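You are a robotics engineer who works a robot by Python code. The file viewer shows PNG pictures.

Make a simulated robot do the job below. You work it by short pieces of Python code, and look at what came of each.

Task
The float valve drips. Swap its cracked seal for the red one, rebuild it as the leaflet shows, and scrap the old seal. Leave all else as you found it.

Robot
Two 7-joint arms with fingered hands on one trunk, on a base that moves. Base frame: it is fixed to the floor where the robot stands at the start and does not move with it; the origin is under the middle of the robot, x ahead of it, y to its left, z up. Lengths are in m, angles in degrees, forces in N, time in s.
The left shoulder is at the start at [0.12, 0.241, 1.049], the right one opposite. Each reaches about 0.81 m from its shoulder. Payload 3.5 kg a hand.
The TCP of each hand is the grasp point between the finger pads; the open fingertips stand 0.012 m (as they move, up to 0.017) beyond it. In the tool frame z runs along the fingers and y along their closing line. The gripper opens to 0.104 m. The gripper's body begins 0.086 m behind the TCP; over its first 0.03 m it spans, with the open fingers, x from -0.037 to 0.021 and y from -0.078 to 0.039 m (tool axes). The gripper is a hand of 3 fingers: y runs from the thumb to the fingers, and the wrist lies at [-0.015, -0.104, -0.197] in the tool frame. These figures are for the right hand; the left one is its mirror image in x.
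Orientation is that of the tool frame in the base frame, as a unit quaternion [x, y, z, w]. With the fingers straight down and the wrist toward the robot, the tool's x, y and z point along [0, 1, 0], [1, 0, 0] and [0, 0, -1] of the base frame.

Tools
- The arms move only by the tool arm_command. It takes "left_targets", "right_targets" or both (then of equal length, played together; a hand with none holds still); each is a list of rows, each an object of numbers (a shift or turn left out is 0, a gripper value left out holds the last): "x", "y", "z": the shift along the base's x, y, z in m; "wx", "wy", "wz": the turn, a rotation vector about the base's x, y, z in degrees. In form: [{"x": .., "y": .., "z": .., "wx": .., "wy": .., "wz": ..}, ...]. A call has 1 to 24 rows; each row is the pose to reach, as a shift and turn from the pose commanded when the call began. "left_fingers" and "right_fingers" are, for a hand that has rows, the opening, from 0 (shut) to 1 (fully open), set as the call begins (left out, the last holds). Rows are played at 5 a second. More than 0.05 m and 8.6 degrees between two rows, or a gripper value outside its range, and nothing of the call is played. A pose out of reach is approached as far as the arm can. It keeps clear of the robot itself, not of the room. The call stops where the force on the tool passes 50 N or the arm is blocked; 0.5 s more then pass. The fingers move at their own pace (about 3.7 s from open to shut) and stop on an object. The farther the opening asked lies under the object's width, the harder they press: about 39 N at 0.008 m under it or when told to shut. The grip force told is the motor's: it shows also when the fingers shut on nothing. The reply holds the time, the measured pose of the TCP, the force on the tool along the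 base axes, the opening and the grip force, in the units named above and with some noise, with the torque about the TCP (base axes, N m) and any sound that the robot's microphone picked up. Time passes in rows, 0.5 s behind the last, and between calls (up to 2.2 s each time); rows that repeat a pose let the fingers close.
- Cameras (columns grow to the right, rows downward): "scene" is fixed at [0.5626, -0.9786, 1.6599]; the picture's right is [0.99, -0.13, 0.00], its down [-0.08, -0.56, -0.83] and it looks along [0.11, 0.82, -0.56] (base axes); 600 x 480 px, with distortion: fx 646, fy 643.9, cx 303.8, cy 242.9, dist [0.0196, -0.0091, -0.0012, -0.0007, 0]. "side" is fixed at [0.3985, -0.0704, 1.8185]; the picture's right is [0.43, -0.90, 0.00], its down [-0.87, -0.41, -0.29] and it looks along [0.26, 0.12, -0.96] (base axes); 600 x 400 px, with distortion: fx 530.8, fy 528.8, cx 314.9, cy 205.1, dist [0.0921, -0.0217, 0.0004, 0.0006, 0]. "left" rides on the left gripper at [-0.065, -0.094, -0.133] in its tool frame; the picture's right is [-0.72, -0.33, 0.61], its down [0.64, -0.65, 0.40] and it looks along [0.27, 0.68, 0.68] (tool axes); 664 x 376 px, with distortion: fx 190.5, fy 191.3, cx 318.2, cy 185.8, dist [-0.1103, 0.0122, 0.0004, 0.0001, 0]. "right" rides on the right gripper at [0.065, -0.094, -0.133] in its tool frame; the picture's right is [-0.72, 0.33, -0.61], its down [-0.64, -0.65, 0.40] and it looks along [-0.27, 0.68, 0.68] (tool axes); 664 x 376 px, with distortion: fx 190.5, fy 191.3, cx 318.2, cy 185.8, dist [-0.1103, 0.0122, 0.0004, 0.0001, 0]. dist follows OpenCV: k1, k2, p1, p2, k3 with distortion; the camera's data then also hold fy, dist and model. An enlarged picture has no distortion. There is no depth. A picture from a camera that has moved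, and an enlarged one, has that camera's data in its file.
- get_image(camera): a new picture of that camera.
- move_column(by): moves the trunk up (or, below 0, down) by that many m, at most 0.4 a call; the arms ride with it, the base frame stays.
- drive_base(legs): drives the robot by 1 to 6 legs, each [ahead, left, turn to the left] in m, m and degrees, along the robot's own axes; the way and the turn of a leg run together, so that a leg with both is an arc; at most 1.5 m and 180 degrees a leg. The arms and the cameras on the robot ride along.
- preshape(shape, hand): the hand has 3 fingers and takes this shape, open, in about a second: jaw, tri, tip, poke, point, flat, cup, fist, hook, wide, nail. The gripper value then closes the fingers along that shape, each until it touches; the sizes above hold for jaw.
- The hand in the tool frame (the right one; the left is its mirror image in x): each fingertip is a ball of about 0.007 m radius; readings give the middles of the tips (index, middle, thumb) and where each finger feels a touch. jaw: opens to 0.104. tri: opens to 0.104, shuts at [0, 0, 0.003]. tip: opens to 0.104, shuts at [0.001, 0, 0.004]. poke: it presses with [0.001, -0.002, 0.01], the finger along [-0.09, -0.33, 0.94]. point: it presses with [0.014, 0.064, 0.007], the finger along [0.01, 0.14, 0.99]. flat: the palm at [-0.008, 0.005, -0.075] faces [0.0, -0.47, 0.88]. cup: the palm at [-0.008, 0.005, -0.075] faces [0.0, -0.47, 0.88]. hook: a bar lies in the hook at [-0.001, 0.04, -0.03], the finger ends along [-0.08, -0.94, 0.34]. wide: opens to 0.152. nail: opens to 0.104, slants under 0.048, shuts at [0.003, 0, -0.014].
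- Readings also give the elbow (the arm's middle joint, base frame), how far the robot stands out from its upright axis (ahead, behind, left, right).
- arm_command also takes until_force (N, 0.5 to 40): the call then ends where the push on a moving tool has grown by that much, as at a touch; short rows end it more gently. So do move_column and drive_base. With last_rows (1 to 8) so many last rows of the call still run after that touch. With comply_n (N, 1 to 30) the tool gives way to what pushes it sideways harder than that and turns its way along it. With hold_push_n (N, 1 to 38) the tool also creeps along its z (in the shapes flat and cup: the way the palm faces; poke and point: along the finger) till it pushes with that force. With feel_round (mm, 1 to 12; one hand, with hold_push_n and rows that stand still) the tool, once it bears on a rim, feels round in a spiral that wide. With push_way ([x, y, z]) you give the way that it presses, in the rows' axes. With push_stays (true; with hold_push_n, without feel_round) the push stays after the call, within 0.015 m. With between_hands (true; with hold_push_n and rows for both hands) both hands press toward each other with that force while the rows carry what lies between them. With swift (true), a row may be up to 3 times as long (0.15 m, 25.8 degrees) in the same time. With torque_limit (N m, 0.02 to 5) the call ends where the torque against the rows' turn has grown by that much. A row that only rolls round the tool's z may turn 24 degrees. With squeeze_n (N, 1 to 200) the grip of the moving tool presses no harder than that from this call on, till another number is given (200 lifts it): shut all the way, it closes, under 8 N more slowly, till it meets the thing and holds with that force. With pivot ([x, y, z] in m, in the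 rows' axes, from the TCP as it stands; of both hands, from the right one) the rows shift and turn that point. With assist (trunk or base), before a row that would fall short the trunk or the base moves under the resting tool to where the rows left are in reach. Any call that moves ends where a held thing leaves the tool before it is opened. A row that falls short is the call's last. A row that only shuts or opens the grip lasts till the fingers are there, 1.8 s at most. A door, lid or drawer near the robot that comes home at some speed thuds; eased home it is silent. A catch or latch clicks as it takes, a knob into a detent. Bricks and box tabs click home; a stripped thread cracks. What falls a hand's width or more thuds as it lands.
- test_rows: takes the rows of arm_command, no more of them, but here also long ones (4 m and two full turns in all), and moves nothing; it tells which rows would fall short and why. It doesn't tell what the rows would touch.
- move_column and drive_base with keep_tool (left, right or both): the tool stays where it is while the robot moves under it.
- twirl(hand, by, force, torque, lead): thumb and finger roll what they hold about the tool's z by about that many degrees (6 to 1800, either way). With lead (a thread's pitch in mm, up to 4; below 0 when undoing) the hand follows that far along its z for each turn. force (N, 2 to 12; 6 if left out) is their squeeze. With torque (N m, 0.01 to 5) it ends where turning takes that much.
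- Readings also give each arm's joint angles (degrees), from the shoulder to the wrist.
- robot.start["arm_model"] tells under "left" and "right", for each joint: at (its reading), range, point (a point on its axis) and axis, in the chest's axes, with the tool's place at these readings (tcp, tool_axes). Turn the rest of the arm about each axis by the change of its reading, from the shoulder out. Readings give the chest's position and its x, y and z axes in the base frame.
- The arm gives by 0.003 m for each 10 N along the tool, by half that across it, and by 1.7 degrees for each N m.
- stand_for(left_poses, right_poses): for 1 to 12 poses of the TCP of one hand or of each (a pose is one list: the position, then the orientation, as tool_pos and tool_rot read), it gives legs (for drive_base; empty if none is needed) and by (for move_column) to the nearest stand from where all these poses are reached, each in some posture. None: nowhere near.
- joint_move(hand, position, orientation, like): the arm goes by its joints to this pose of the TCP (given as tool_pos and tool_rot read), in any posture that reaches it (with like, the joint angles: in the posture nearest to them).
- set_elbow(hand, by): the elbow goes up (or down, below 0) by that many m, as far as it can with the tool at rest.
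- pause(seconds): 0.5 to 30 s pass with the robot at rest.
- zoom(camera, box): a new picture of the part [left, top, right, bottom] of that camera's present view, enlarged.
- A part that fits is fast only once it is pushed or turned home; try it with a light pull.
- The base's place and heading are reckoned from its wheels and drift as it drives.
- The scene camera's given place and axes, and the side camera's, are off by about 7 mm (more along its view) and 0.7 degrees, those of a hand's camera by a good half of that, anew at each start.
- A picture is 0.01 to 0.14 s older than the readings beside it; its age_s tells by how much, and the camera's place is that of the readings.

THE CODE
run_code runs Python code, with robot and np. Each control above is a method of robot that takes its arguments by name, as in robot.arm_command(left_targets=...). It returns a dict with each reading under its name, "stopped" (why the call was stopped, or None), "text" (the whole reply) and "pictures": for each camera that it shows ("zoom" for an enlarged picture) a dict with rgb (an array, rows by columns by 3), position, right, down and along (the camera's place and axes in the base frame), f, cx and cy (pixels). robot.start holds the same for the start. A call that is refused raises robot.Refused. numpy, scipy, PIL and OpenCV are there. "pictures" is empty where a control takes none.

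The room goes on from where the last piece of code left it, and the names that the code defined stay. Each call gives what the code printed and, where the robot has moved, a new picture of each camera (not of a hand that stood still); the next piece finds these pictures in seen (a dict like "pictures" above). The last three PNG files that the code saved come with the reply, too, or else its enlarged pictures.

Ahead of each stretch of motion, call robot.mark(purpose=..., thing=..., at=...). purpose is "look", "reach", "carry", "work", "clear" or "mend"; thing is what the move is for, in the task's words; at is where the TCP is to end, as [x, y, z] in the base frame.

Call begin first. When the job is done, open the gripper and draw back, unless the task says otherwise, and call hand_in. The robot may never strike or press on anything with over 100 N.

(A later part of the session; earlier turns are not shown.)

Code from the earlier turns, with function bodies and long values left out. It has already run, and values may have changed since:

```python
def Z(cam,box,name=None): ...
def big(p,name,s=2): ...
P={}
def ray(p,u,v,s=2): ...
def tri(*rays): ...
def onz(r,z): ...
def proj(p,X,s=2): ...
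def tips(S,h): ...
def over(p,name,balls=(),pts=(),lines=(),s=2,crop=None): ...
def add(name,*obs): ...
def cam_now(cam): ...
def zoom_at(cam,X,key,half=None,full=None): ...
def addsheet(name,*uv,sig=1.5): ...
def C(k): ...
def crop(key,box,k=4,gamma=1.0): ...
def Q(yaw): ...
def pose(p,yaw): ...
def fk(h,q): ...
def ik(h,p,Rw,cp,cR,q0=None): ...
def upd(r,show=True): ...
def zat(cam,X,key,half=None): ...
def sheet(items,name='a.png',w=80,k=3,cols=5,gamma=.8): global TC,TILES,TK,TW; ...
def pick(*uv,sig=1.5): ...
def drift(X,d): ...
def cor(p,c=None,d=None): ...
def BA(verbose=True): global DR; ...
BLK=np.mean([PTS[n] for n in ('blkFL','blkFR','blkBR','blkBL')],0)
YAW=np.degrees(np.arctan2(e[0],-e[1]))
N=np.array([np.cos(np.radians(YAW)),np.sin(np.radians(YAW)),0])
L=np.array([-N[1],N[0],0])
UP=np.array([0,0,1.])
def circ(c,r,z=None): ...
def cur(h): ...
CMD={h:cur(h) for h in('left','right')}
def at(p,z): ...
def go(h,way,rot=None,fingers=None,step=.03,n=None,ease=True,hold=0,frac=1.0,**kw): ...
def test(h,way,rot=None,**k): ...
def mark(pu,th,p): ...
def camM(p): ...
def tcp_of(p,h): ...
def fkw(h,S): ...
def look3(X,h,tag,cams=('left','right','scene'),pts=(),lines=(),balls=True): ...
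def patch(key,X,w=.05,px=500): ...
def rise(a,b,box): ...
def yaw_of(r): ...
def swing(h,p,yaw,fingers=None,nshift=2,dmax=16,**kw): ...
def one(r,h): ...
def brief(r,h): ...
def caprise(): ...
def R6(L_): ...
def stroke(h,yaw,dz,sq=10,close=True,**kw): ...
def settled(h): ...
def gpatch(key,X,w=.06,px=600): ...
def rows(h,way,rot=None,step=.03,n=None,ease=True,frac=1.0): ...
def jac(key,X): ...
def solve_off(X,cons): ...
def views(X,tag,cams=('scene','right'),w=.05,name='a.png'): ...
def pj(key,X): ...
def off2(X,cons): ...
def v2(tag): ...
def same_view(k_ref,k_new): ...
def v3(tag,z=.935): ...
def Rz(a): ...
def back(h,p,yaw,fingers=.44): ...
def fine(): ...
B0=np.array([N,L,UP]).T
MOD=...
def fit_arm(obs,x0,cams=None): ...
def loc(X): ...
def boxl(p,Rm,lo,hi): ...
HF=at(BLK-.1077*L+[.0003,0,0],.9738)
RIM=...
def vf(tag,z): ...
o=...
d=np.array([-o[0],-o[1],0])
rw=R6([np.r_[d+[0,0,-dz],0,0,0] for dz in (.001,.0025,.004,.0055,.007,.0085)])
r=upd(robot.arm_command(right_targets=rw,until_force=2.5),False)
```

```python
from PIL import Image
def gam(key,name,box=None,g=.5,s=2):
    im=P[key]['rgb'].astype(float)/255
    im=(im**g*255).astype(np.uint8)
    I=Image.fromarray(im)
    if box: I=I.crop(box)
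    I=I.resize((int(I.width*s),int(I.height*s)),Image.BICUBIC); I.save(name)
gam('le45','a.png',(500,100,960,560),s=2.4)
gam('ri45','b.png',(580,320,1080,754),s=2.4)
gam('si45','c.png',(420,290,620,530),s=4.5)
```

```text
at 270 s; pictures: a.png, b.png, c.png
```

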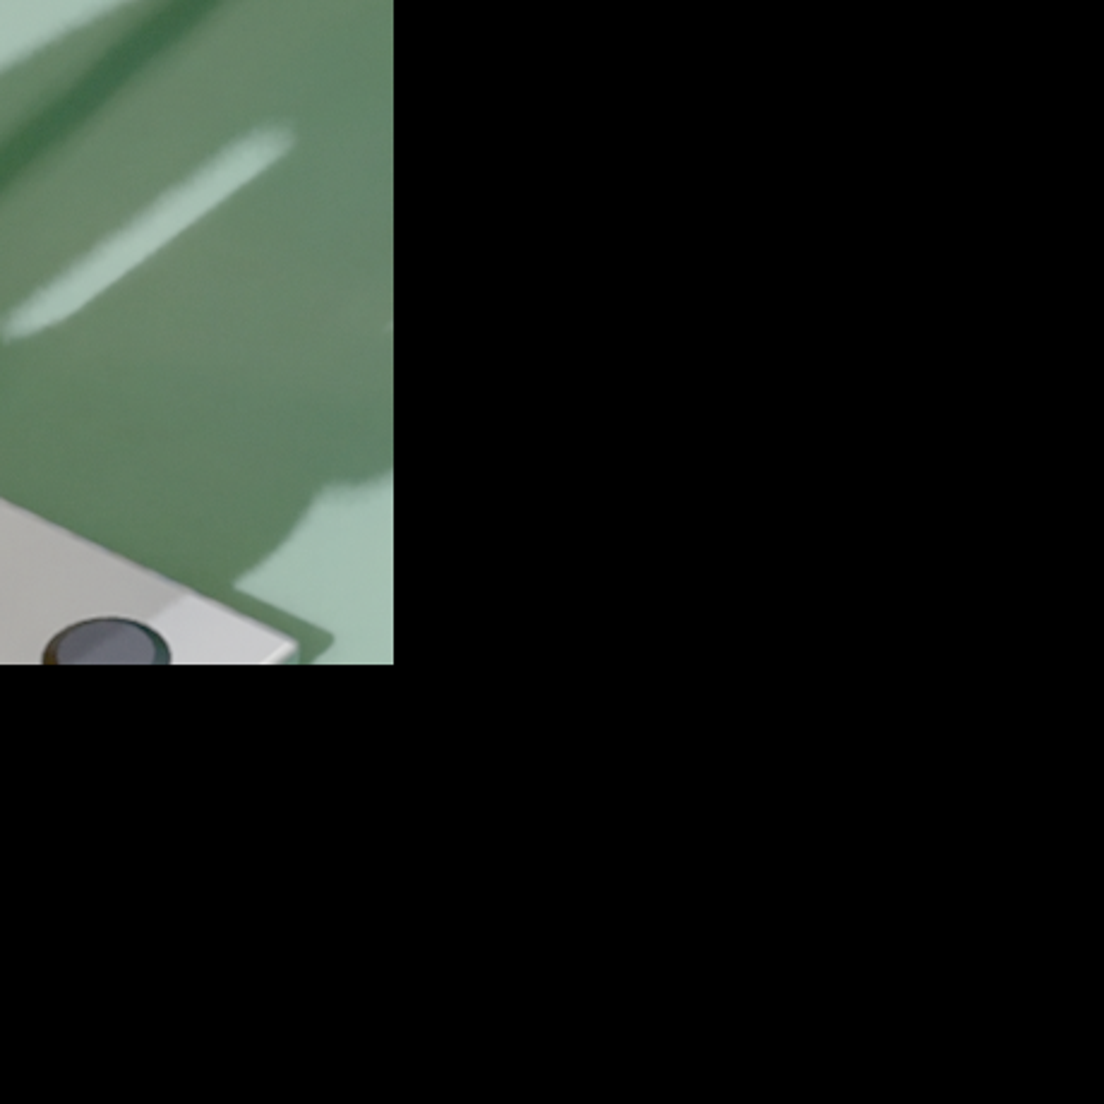

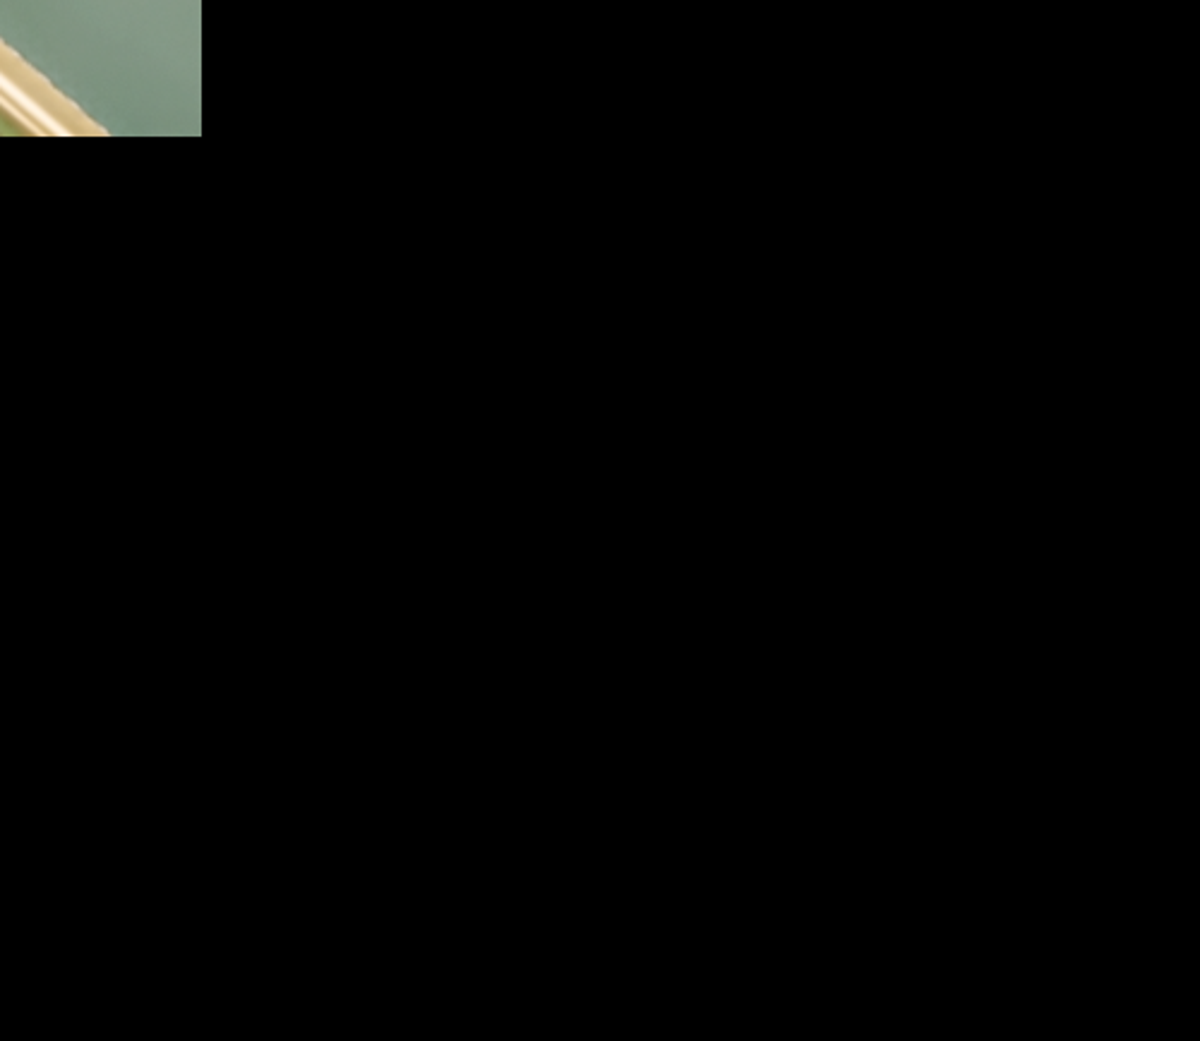

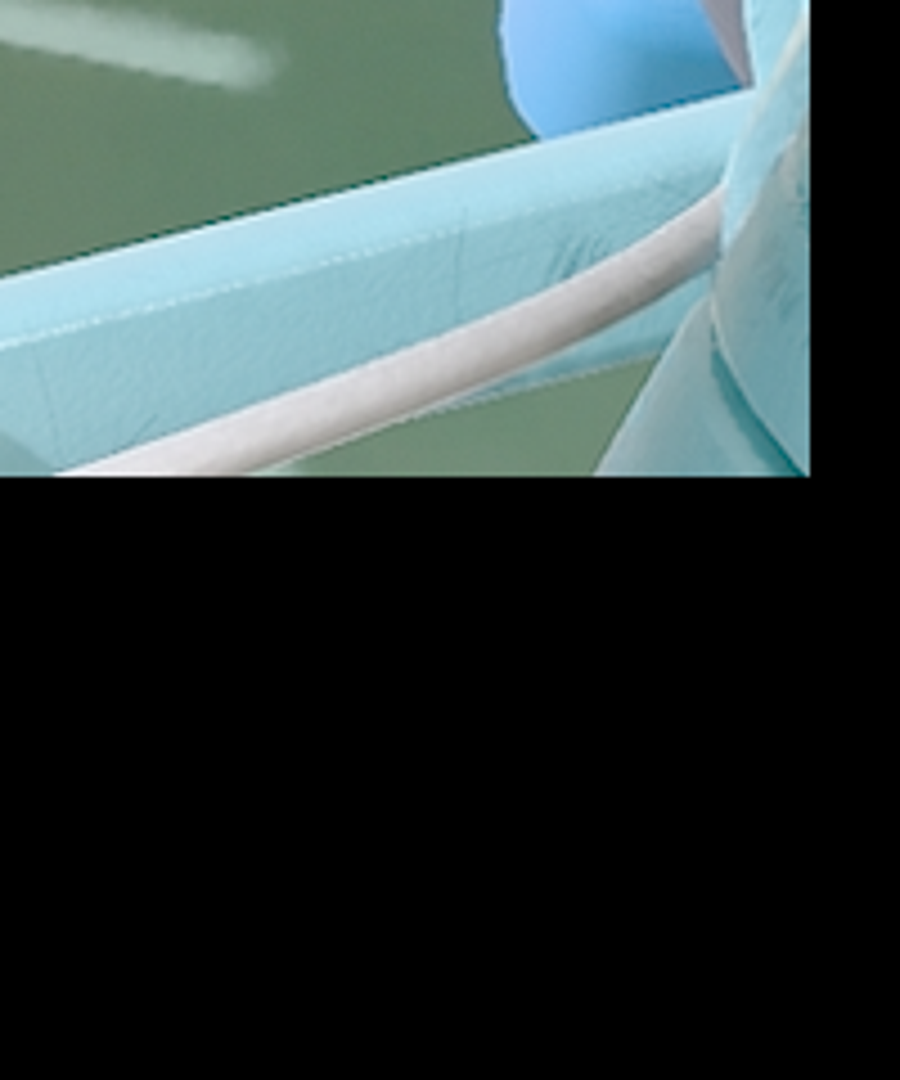

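```python
gam('le45','a.png',(250,50,480,280),s=5)
gam('ri45','b.png',(290,160,540,376),s=5)
gam('si45','c.png',(210,145,310,265),s=9)
```

```text
at 270 s; pictures: a.png, b.png, c.png
```

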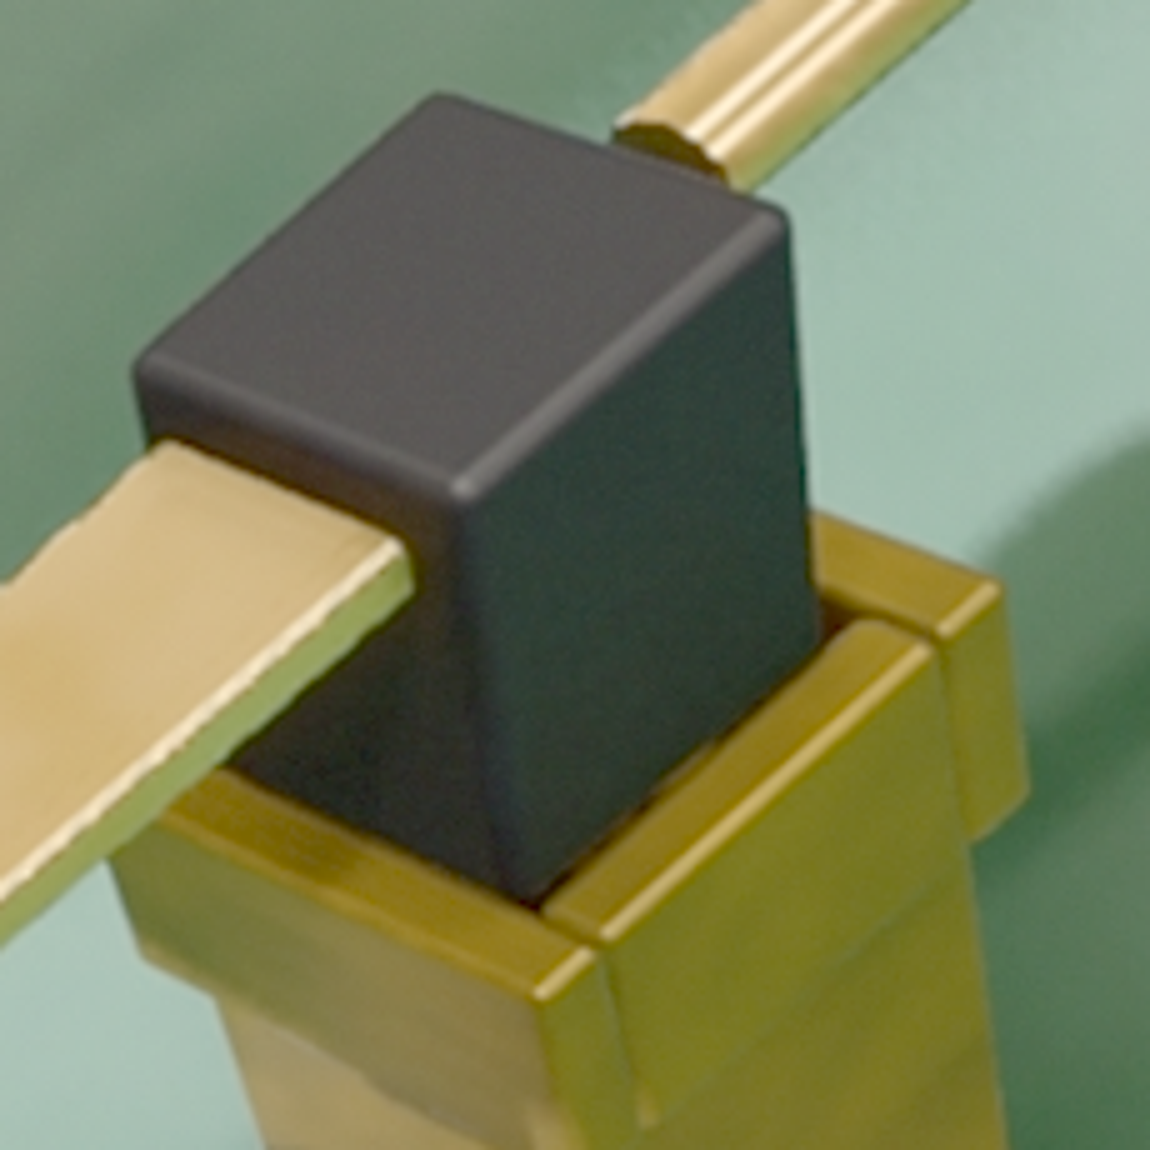

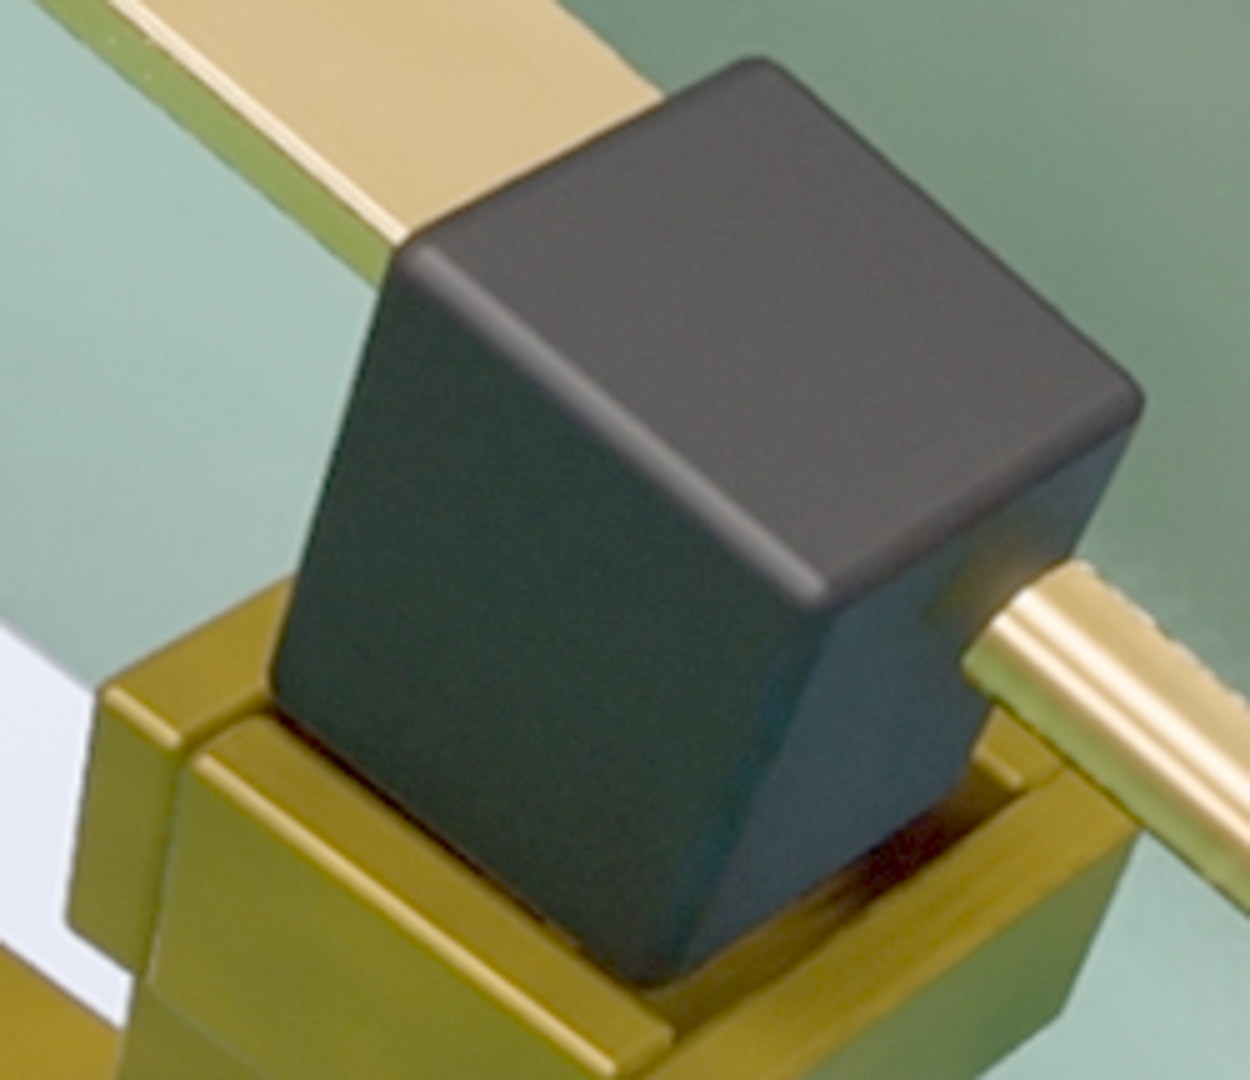

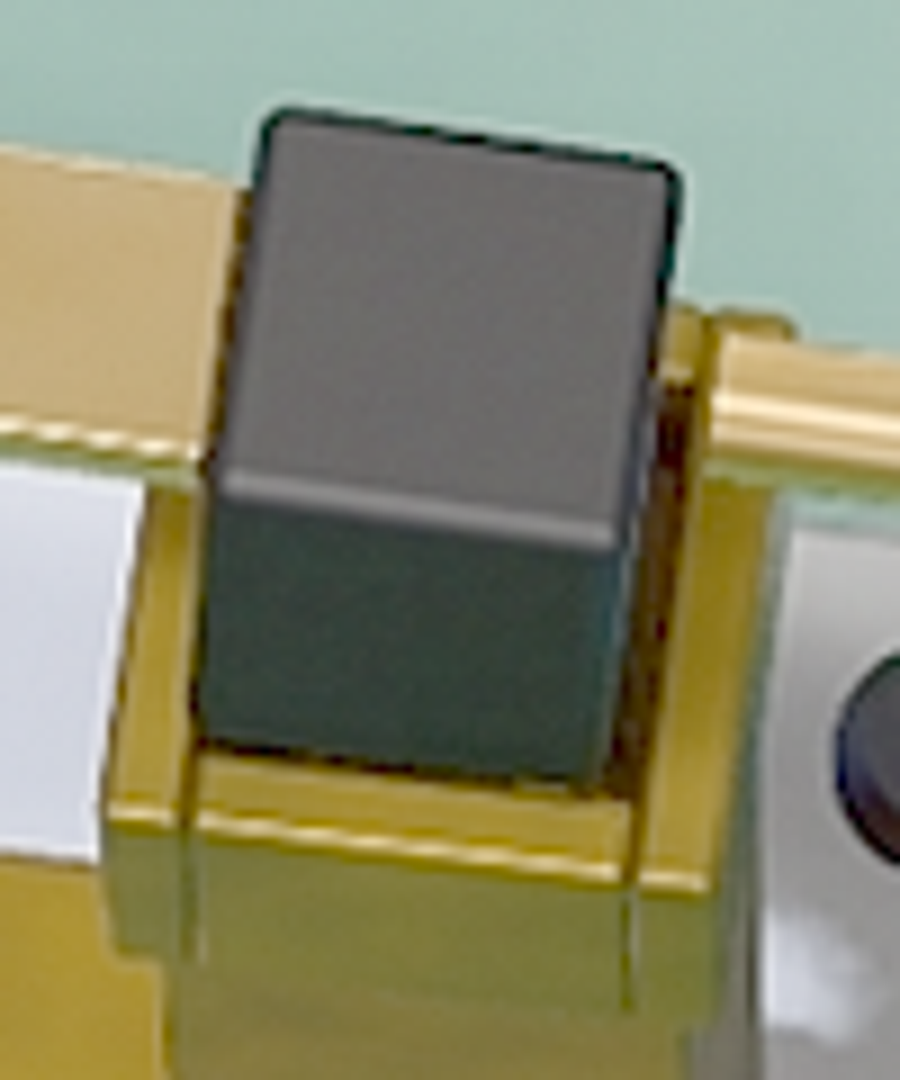

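```python
p=CMD['right'][0]-.0008*L
mark('carry','float arm',p)
r=go('right',[p],n=3,hold=2)
settled('right')
def vf2(tag):
    X=at(BLK+.012*L,.955)
    zat('side',X-.025*L,'si'+tag); zat('left',X,'le'+tag); zat('right',X,'ri'+tag)
    gam('le'+tag,'a.png',(50,50,480,376),s=3,g=.6)
    gam('ri'+tag,'b.png',(240,100,560,376),s=4,g=.6)
    gam('si'+tag,'c.png',(50,125,330,285),s=4.5,g=.6)
vf2('46')
```

```text
271.4 pos [ 0.7148 -0.0151  0.9646] yaw 17.7 F [0.1, 0.2, -1.1] [-0.51, -0.03, -0.77] T [0.04, 0.02, 0.01] open 0.0473 14.2 tips [0.0057, 0.0306, 0.0037] [0.0001, -0.0332, 0.0025] touch [[0.0056, 0.0261, 0.0037], [-0.0115, 0.0267, 0.0038], [-0.0006, -0.0275, 0.0026]] heard None None
err mm [-1.1 -0.7 -0.7] deg [ 0.41 -0.02 -0.11]
right settled [ 0.7139 -0.0163  0.9631] yaw 17.7 z [-0.0012  0.0078 -1.    ] CMD [ 0.7159 -0.0144  0.9653]
at 271 s; pictures: scene, side, a.png, b.png, c.png
```

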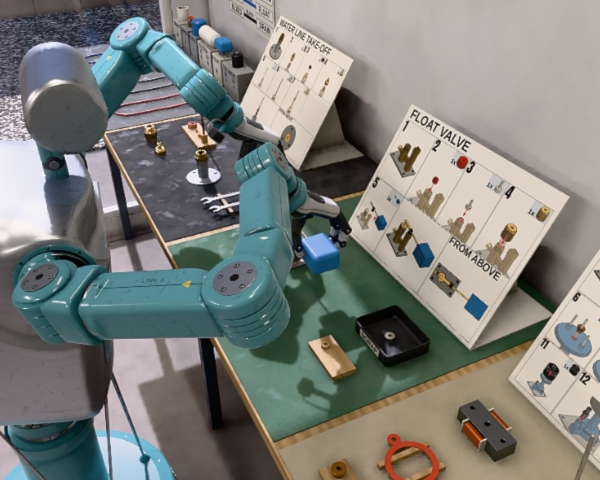

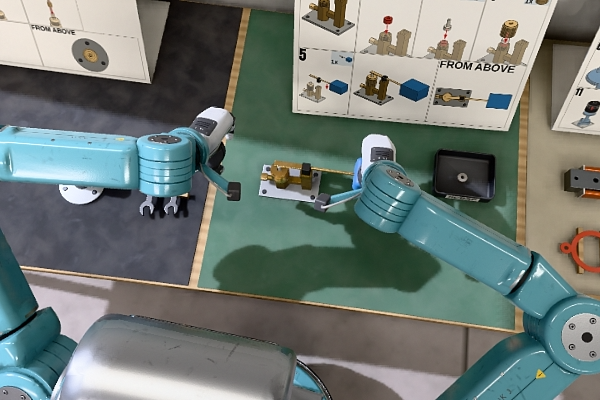

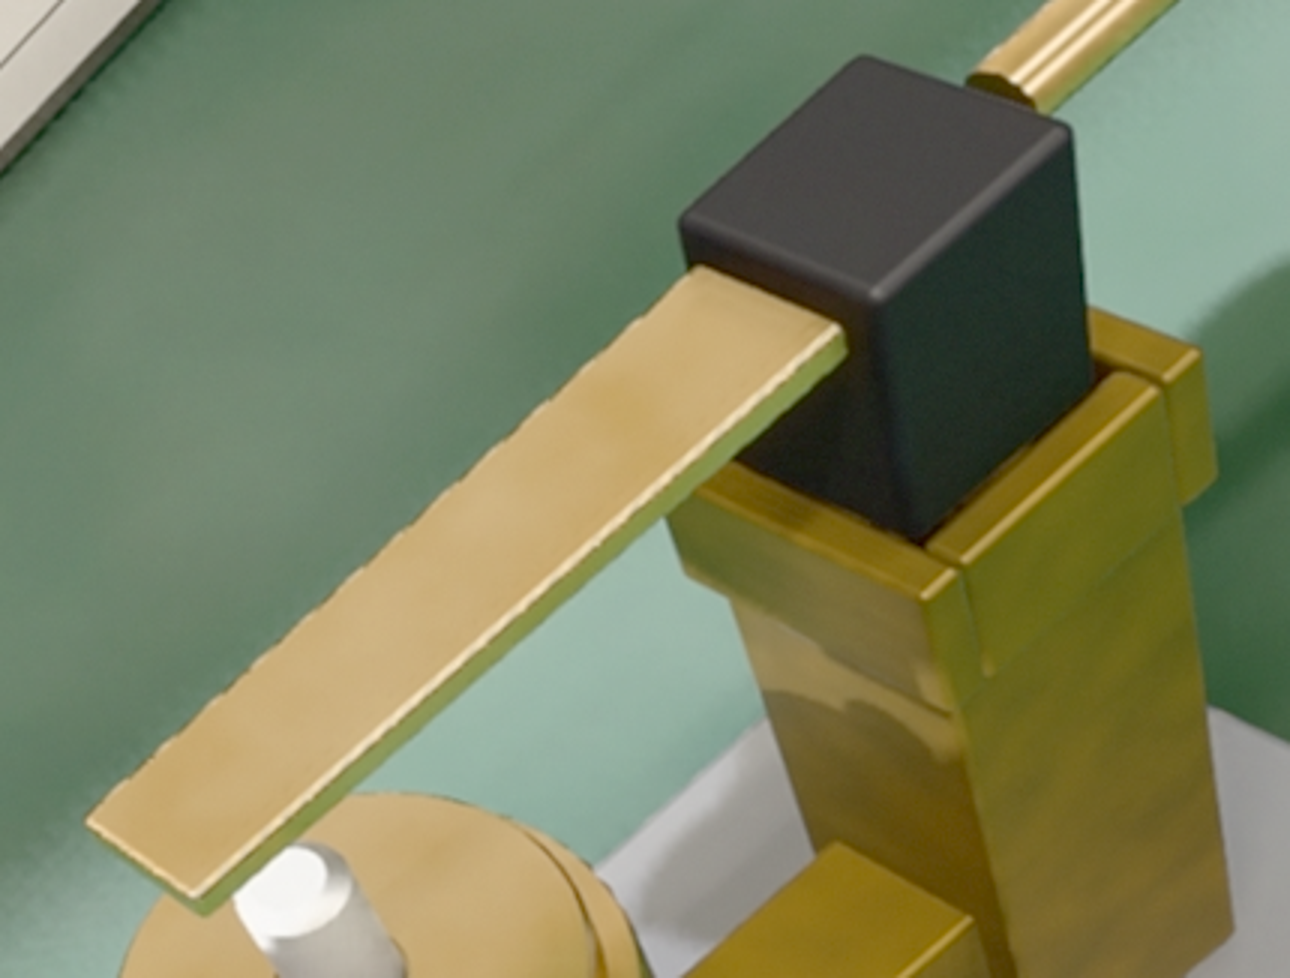

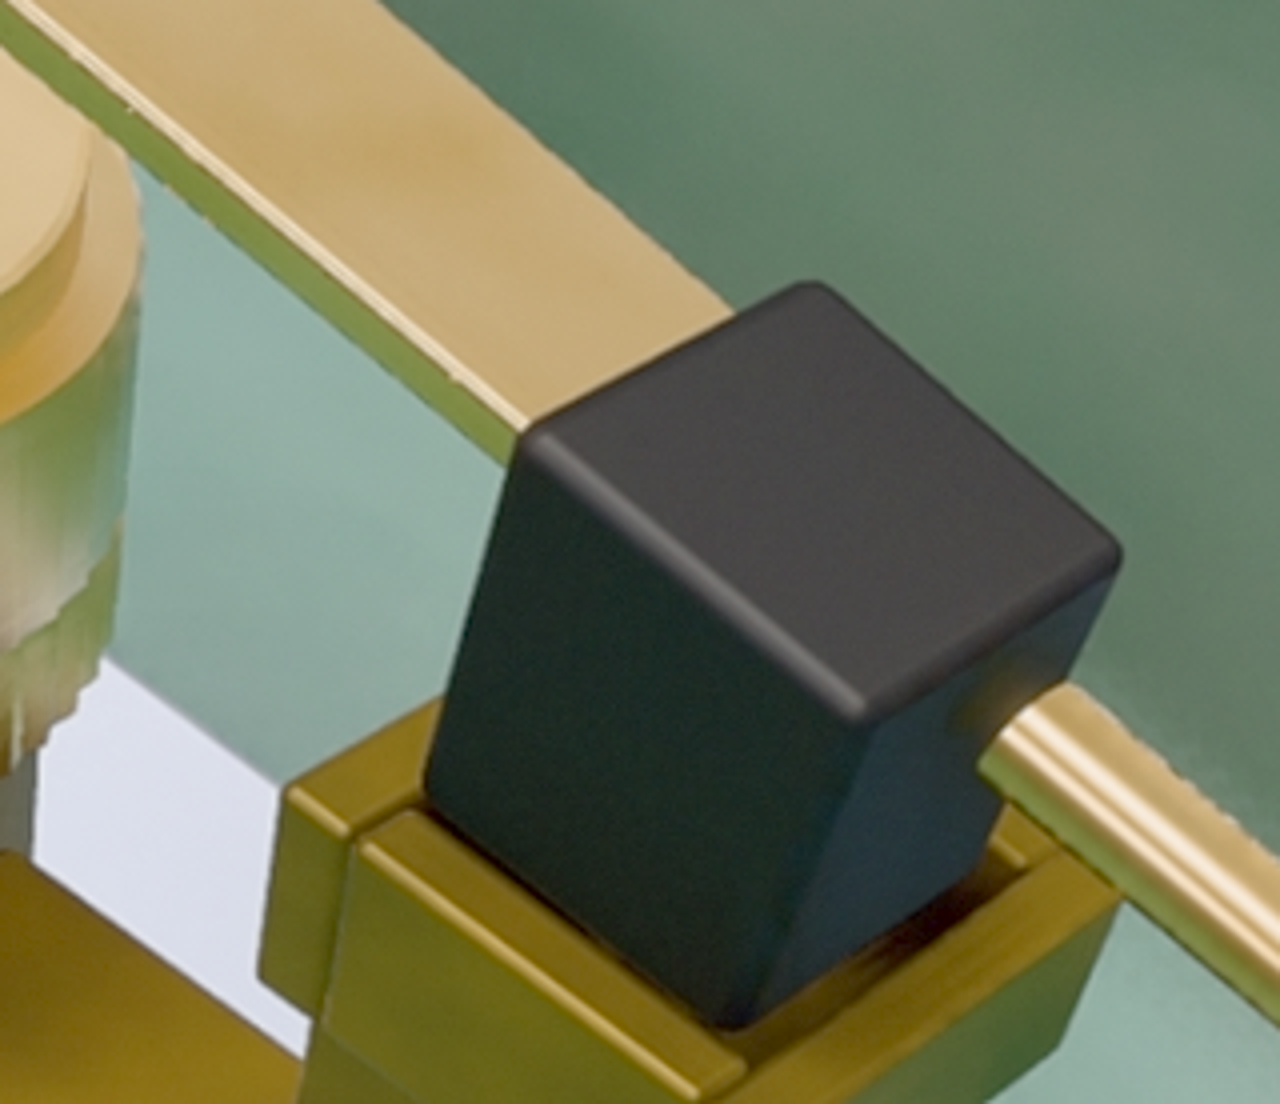

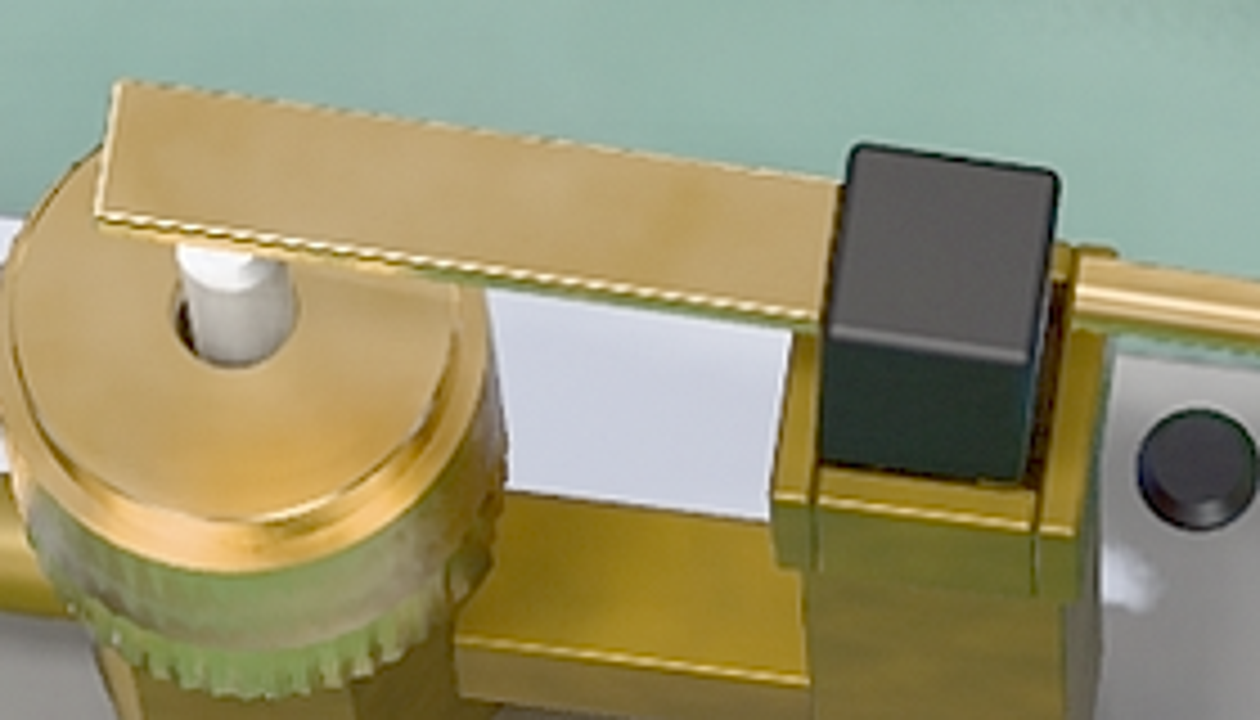

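```python
obs={'tipF':((72.2,172.1),(115,348.3)),'tipB':((76.7,143.2),(80,324)),'blkFL':((234.4,197.9),(341.7,148.3)),'blkFR':((278.9,204.6),(407.3,91.7)),'blkBR':((284.9,163.2),(337.7,67.7)),'blkBL':((239.6,156.8),(276,123.3))}
for k,(a,b) in obs.items():
    x,e=tri(ray(C('si46'),a[0]*2,a[1]*2),ray(C('le46'),b[0]*2+16,b[1]*2+9))
    print(k,np.round((B0.T@(x-BLK)-MOD[k])*1000,1),e)
```

```text
tipF [ 0.3 -0.5  9.7] [0.0, 0.0]
tipB [ 0.1 -0.4  9.4] [0.0001, 0.0001]
blkFL [-0.1 -0.5  8.4] [0.0, 0.0]
blkFR [-0.2 -0.4  7.7] [0.0, 0.0]
blkBR [-0.4 -0.4  7.7] [0.0, 0.0]
blkBL [-0.4 -0.2  8.3] [0.0, 0.0]
at 271 s; pictures: none, as the robot has not moved
```

```python
from scipy.spatial.transform import Rotation as Rot
p=CMD['right'][0]-.0035*UP
rot=Rot.from_rotvec(-1.6*N,degrees=True)*CMD['right'][1]
mark('carry','float arm',p)
r=go('right',[p],rot=rot,n=7,hold=1,until_force=4)
settled('right')
vf2('47')
```

```text
273.4 pos [ 0.714  -0.0168  0.9616] yaw 17.6 F [0.0, 0.4, 1.2]  T [0.03, 0.02, -0.02] open 0.0473 13.8 tips [0.0057, 0.0306, 0.0037] [-0.0001, -0.0325, 0.0029] touch [[0.0056, 0.0267, 0.004], [-0.0112, 0.0257, 0.0043], [0.0015, -0.028, 0.0032]] heard None None
err mm [-1.9 -2.4 -0.2] deg [ 0.13 -0.06 -0.2 ]
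right settled [ 0.7138 -0.0157  0.9604] yaw 17.8 z [ 0.0073 -0.0251 -0.9997] CMD [ 0.7159 -0.0144  0.9618]
at 273 s; pictures: scene, right, side, a.png, b.png, c.png
```

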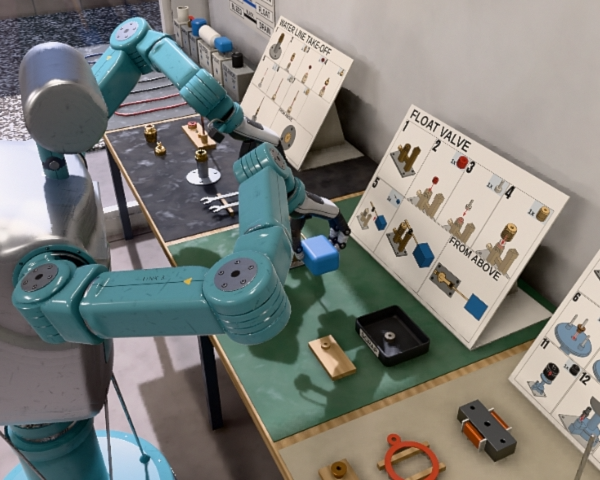

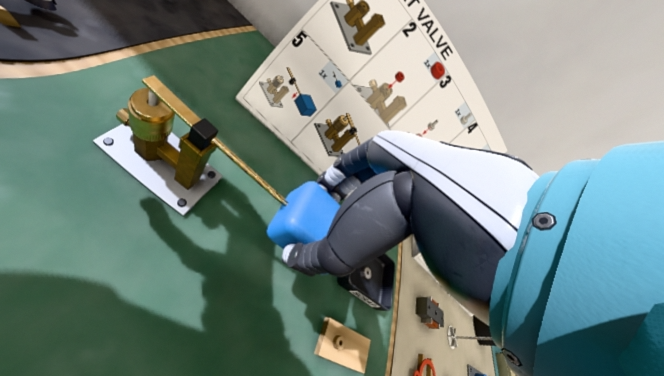

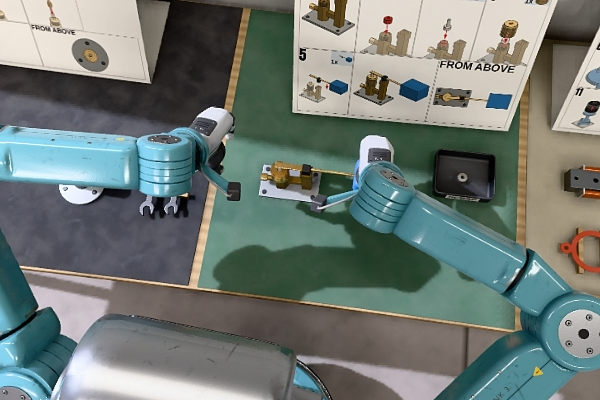

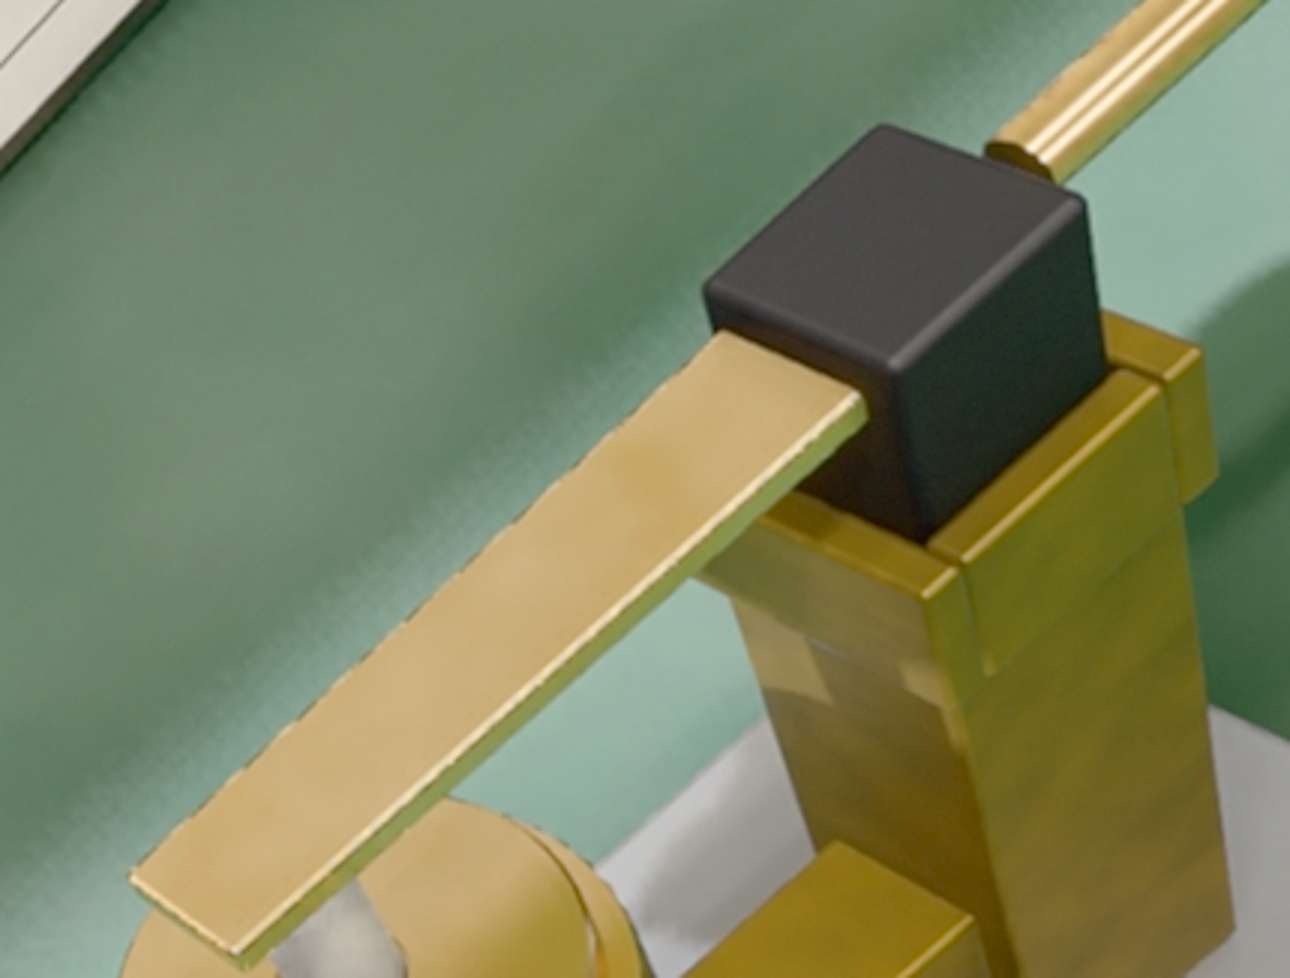

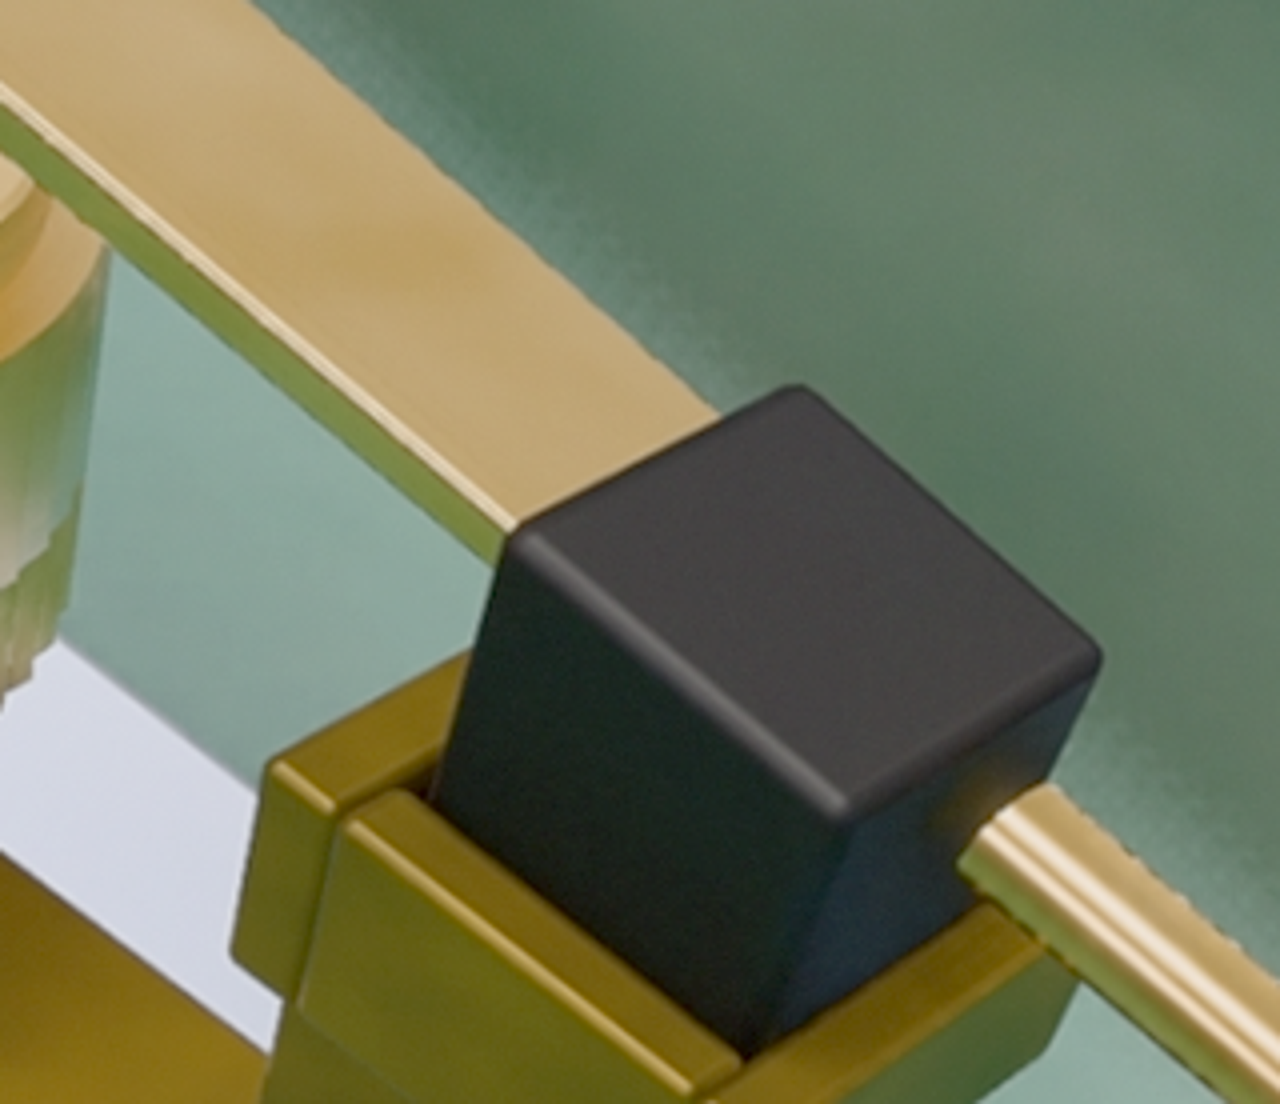

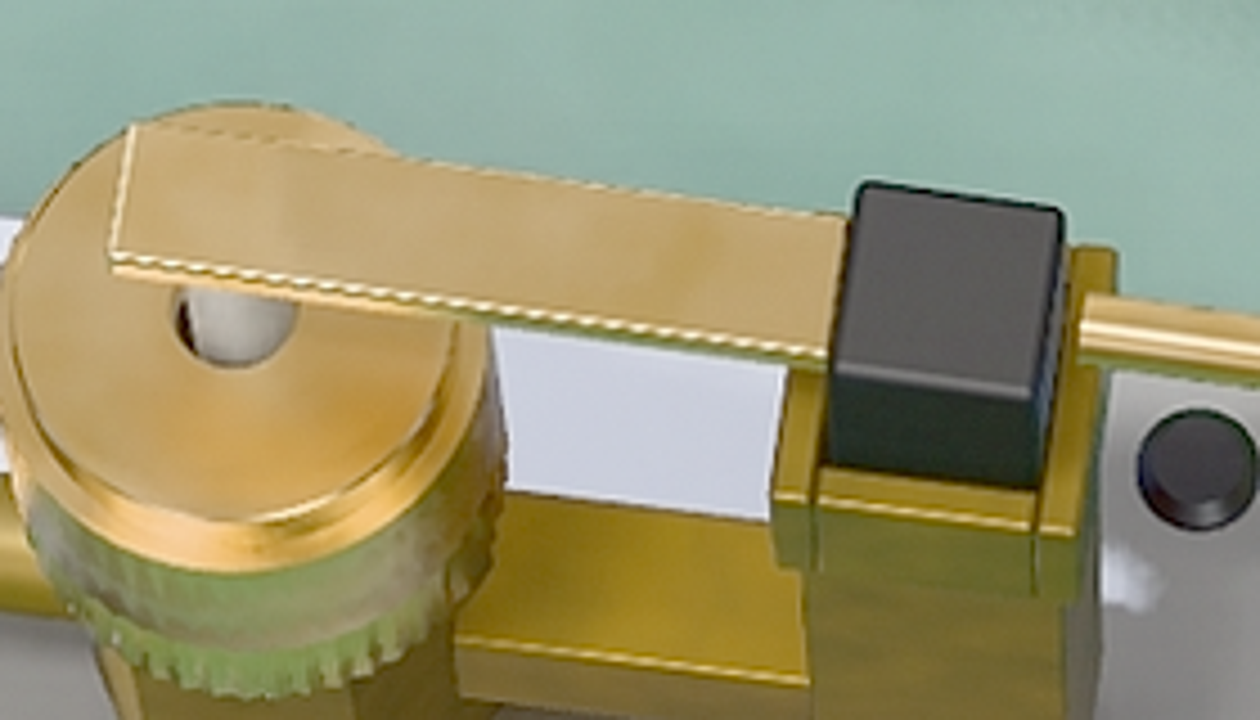

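```python
def meas(tag,obs):
    for k,(a,b) in obs.items():
        a=(a[0]/4.5+50,a[1]/4.5+125); b=(b[0]/3+50,b[1]/3+50)
        x,e=tri(ray(C('si'+tag),a[0]*2,a[1]*2),ray(C('le'+tag),b[0]*2+16,b[1]*2+9))
        print(k,np.round((B0.T@(x-BLK)-MOD[k])*1000,1),e)
meas('47',{'tipF':((114,255),(238,950)),'tipB':((133,126),(132,877)),'blkFL':((836,367),(895,365)),'blkFR':((1036,393),(1085,197)),'blkBR':((1062,208),(885,122)),'blkBL':((860,182),(703,288))})
```

```text
tipF [ 0.4 -0.9  1.6] [0.0001, 0.0001]
tipB [ 0.2 -0.7  1.4] [0.0001, 0.0001]
blkFL [-0.1 -0.7  1.3] [0.0, 0.0]
blkFR [-0.1 -0.7  0.8] [0.0, 0.0]
blkBR [-0.4 -0.7  1. ] [0.0001, 0.0001]
blkBL [-0.3 -0.5  1.1] [0.0, 0.0]
at 273 s; pictures: none, as the robot has not moved
```

```python
print(list(P.keys()))
print(r['text'])
for a in (25,35,45):
    rot=Rot.from_rotvec(-a*N,degrees=True)*Q(YAW)
    print(a,rot.apply([0,0,1]))
    test('left',[at(BLK+.03*L,.99),at(BLK,.957)],rot)
```

```text
['s_board', 's_valve', 't_valve', 't_board', 'r_valve', 'l_valve', 'r_board', 's_rh0', 't_lh0', 'r_f0', 'l_f0', 'scene_matFL', 'side_matFL', 'left_matFL', 'scene_matFR', 'side_matFR', 'right_matFR', 'scene_leafL', 'side_leafL', 'left_leafL', 'right_leafL', 'scene_leafR', 'side_leafR', 'left_leafR', 'right_leafR', 'l1', 'r1', 'r1b', 'l1l', 'r1l', 'l1m', 'l2', 'r2', 's2', 'le3', 'ri3', 'sc3', 'le4', 'ri4', 'sc4', 'le5', 'ri5', 'sc5', 'le6', 'ri6', 'sc6', 'le7', 'ri7', 'sc7', 'le8', 'ri8', 'sc8', 'rf', 'sf', 'tf', 'lf', 'le9', 'ri9', 'sc9', 'le10', 'ri10', 'sc10', 'le11', 'ri11', 'sc11', 'scx', 'lx', 'le12', 'ri12', 'sc12', 'le13', 'sc13', 'le14', 'si14', 'sc14', 'ri14', 'le15', 'ri15', 'sc15', 'le16', 'ri16', 'le17', 'ri17', 'si18', 'ri18', 'sc18', 'sc19', 'ri19', 'si19', 'sc20', 'ri20', 'le21', 'ri21', 'sc21', 'le22', 'ri22',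 'tt', 'st', 'le23', 'st2', 'sc24', 'ri24', 'sc25', 'ri25', 'le26', 'ri26', 'le27', 'ri27', 'le28', 'ri28', 'le29', 'sc29', 'si29', 'sc30', 'ri30', 'sc31', 'ri31', 'le32', 'ri32', 'le33', 'ri33', 'le34', 'ri34', 'le35', 'ri35', 'le36', 'si36', 'ri36', 'lec', 'sic', 'scc', 'le37', 'ri37', 'sc37', 'le38', 'ri38', 'sc38', 'le39', 'ri39', 'sc39', 'si40', 'le40', 'ri40', 'ri40f', 'sc40', 'ri41', 'si41', 'si42', 'le42', 'ri42', 'si43', 'le43', 'ri43', 'si44', 'le44', 'ri44', 'si45', 'le45', 'ri45', 'si46', 'le46', 'ri46', 'si47', 'le47', 'ri47']
time_s: 273.4
left_tool_pos: [0.6384, 0.2208, 0.9897]
left_tool_rot: [0.626, 0.78, 0.006, 0.003]
left_ft_force: [-0.7, -0.1, -0.1]
left_ft_torque: [-0.01, 0.0, -0.03]
left_opening: 0.0465
left_finger_force: 0.1
left_shape: tip
left_fingertips: [[0.0002, 0.0307, 0.0048], [0.0092, -0.0036, -0.0484], [-0.0009, -0.0325, 0.0027]]
left_joint angles: [143.3, 37.4, -104.9, 119.8, 81.9, -78.4, 84.9]
left_elbow: [0.3975, 0.4606, 1.2024]
right_tool_pos: [0.714, -0.0168, 0.9616]
right_tool_rot: [0.591, 0.807, -0.007, 0.011]
right_ft_force: [0.0, 0.4, 1.2]
right_ft_torque: [0.03, 0.02, -0.02]
right_opening: 0.0473
right_finger_force: 13.8
right_shape: jaw
right_fingertips: [[0.0057, 0.0306, 0.0037], [-0.0111, 0.0317, 0.0033], [-0.0001, -0.0325, 0.0029]]
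right_touch: [[0.0056, 0.0267, 0.004], [-0.0112, 0.0257, 0.0043], [0.0015, -0.028, 0.0032]]
right_joint angles: [122.4, 38.6, -88.5, 114.6, -108.5, 83.3, -110.5]
right_elbow: [0.578, -0.33, 1.124]
right joints allow a turn about the tool's z of: [150.0, -40.0]
trunk travel left (down, up): [-0.151, 0.603]
robot x, y, heading: [0.1446, 0.0051, 10.5]
stands out: [0.62, 0.24, 0.468, 0.466]
chest position: [0.2466, 0.0203, 1.058]
chest axes: [[0.9456, 0.1729, -0.2757], [-0.1799, 0.9837, 0.0], [0.2712, 0.0496, 0.9612]]
25 [ 0.129  -0.4025 -0.9063]
every row is in reach
left fingertips at the last pose, as now bent (base frame): [[0.71, 0.096, 0.954], [0.668, 0.115, 0.997], [0.651, 0.077, 0.955]]
35 [ 0.175  -0.5462 -0.8192]
every row is in reach
left fingertips at the last pose, as now bent (base frame): [[0.71, 0.096, 0.955], [0.666, 0.121, 0.992], [0.651, 0.077, 0.955]]
45 [ 0.2158 -0.6734 -0.7071]
every row is in reach
left fingertips at the last pose, as now bent (base frame): [[0.71, 0.095, 0.955], [0.664, 0.126, 0.985], [0.651, 0.076, 0.956]]
at 273 s; pictures: scene, side
```

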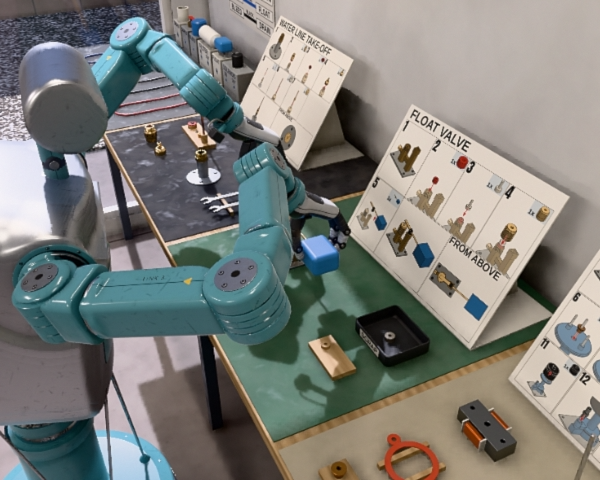

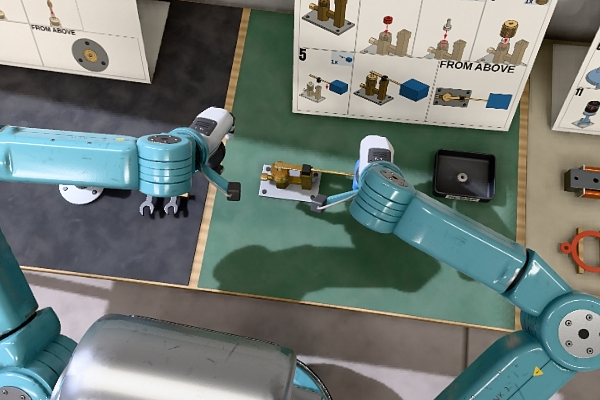

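```python
def sheet(keys,name,cols=2):
    W,H=664,400
    I=Image.new('RGB',(W*cols,H*((len(keys)+cols-1)//cols)))
    for i,k in enumerate(keys):
        im=Image.fromarray(P[k]['rgb']); im.thumbnail((W,H)); I.paste(im,((i%cols)*W,(i//cols)*H))
    I.save(name)
sheet(['r2','ri3','ri4','ri5','ri6','ri7'],'a.png')
sheet(['s2','sc3','sc4','sc5','sc6','sc7'],'b.png')
```

```text
at 273 s; pictures: a.png, b.png
```

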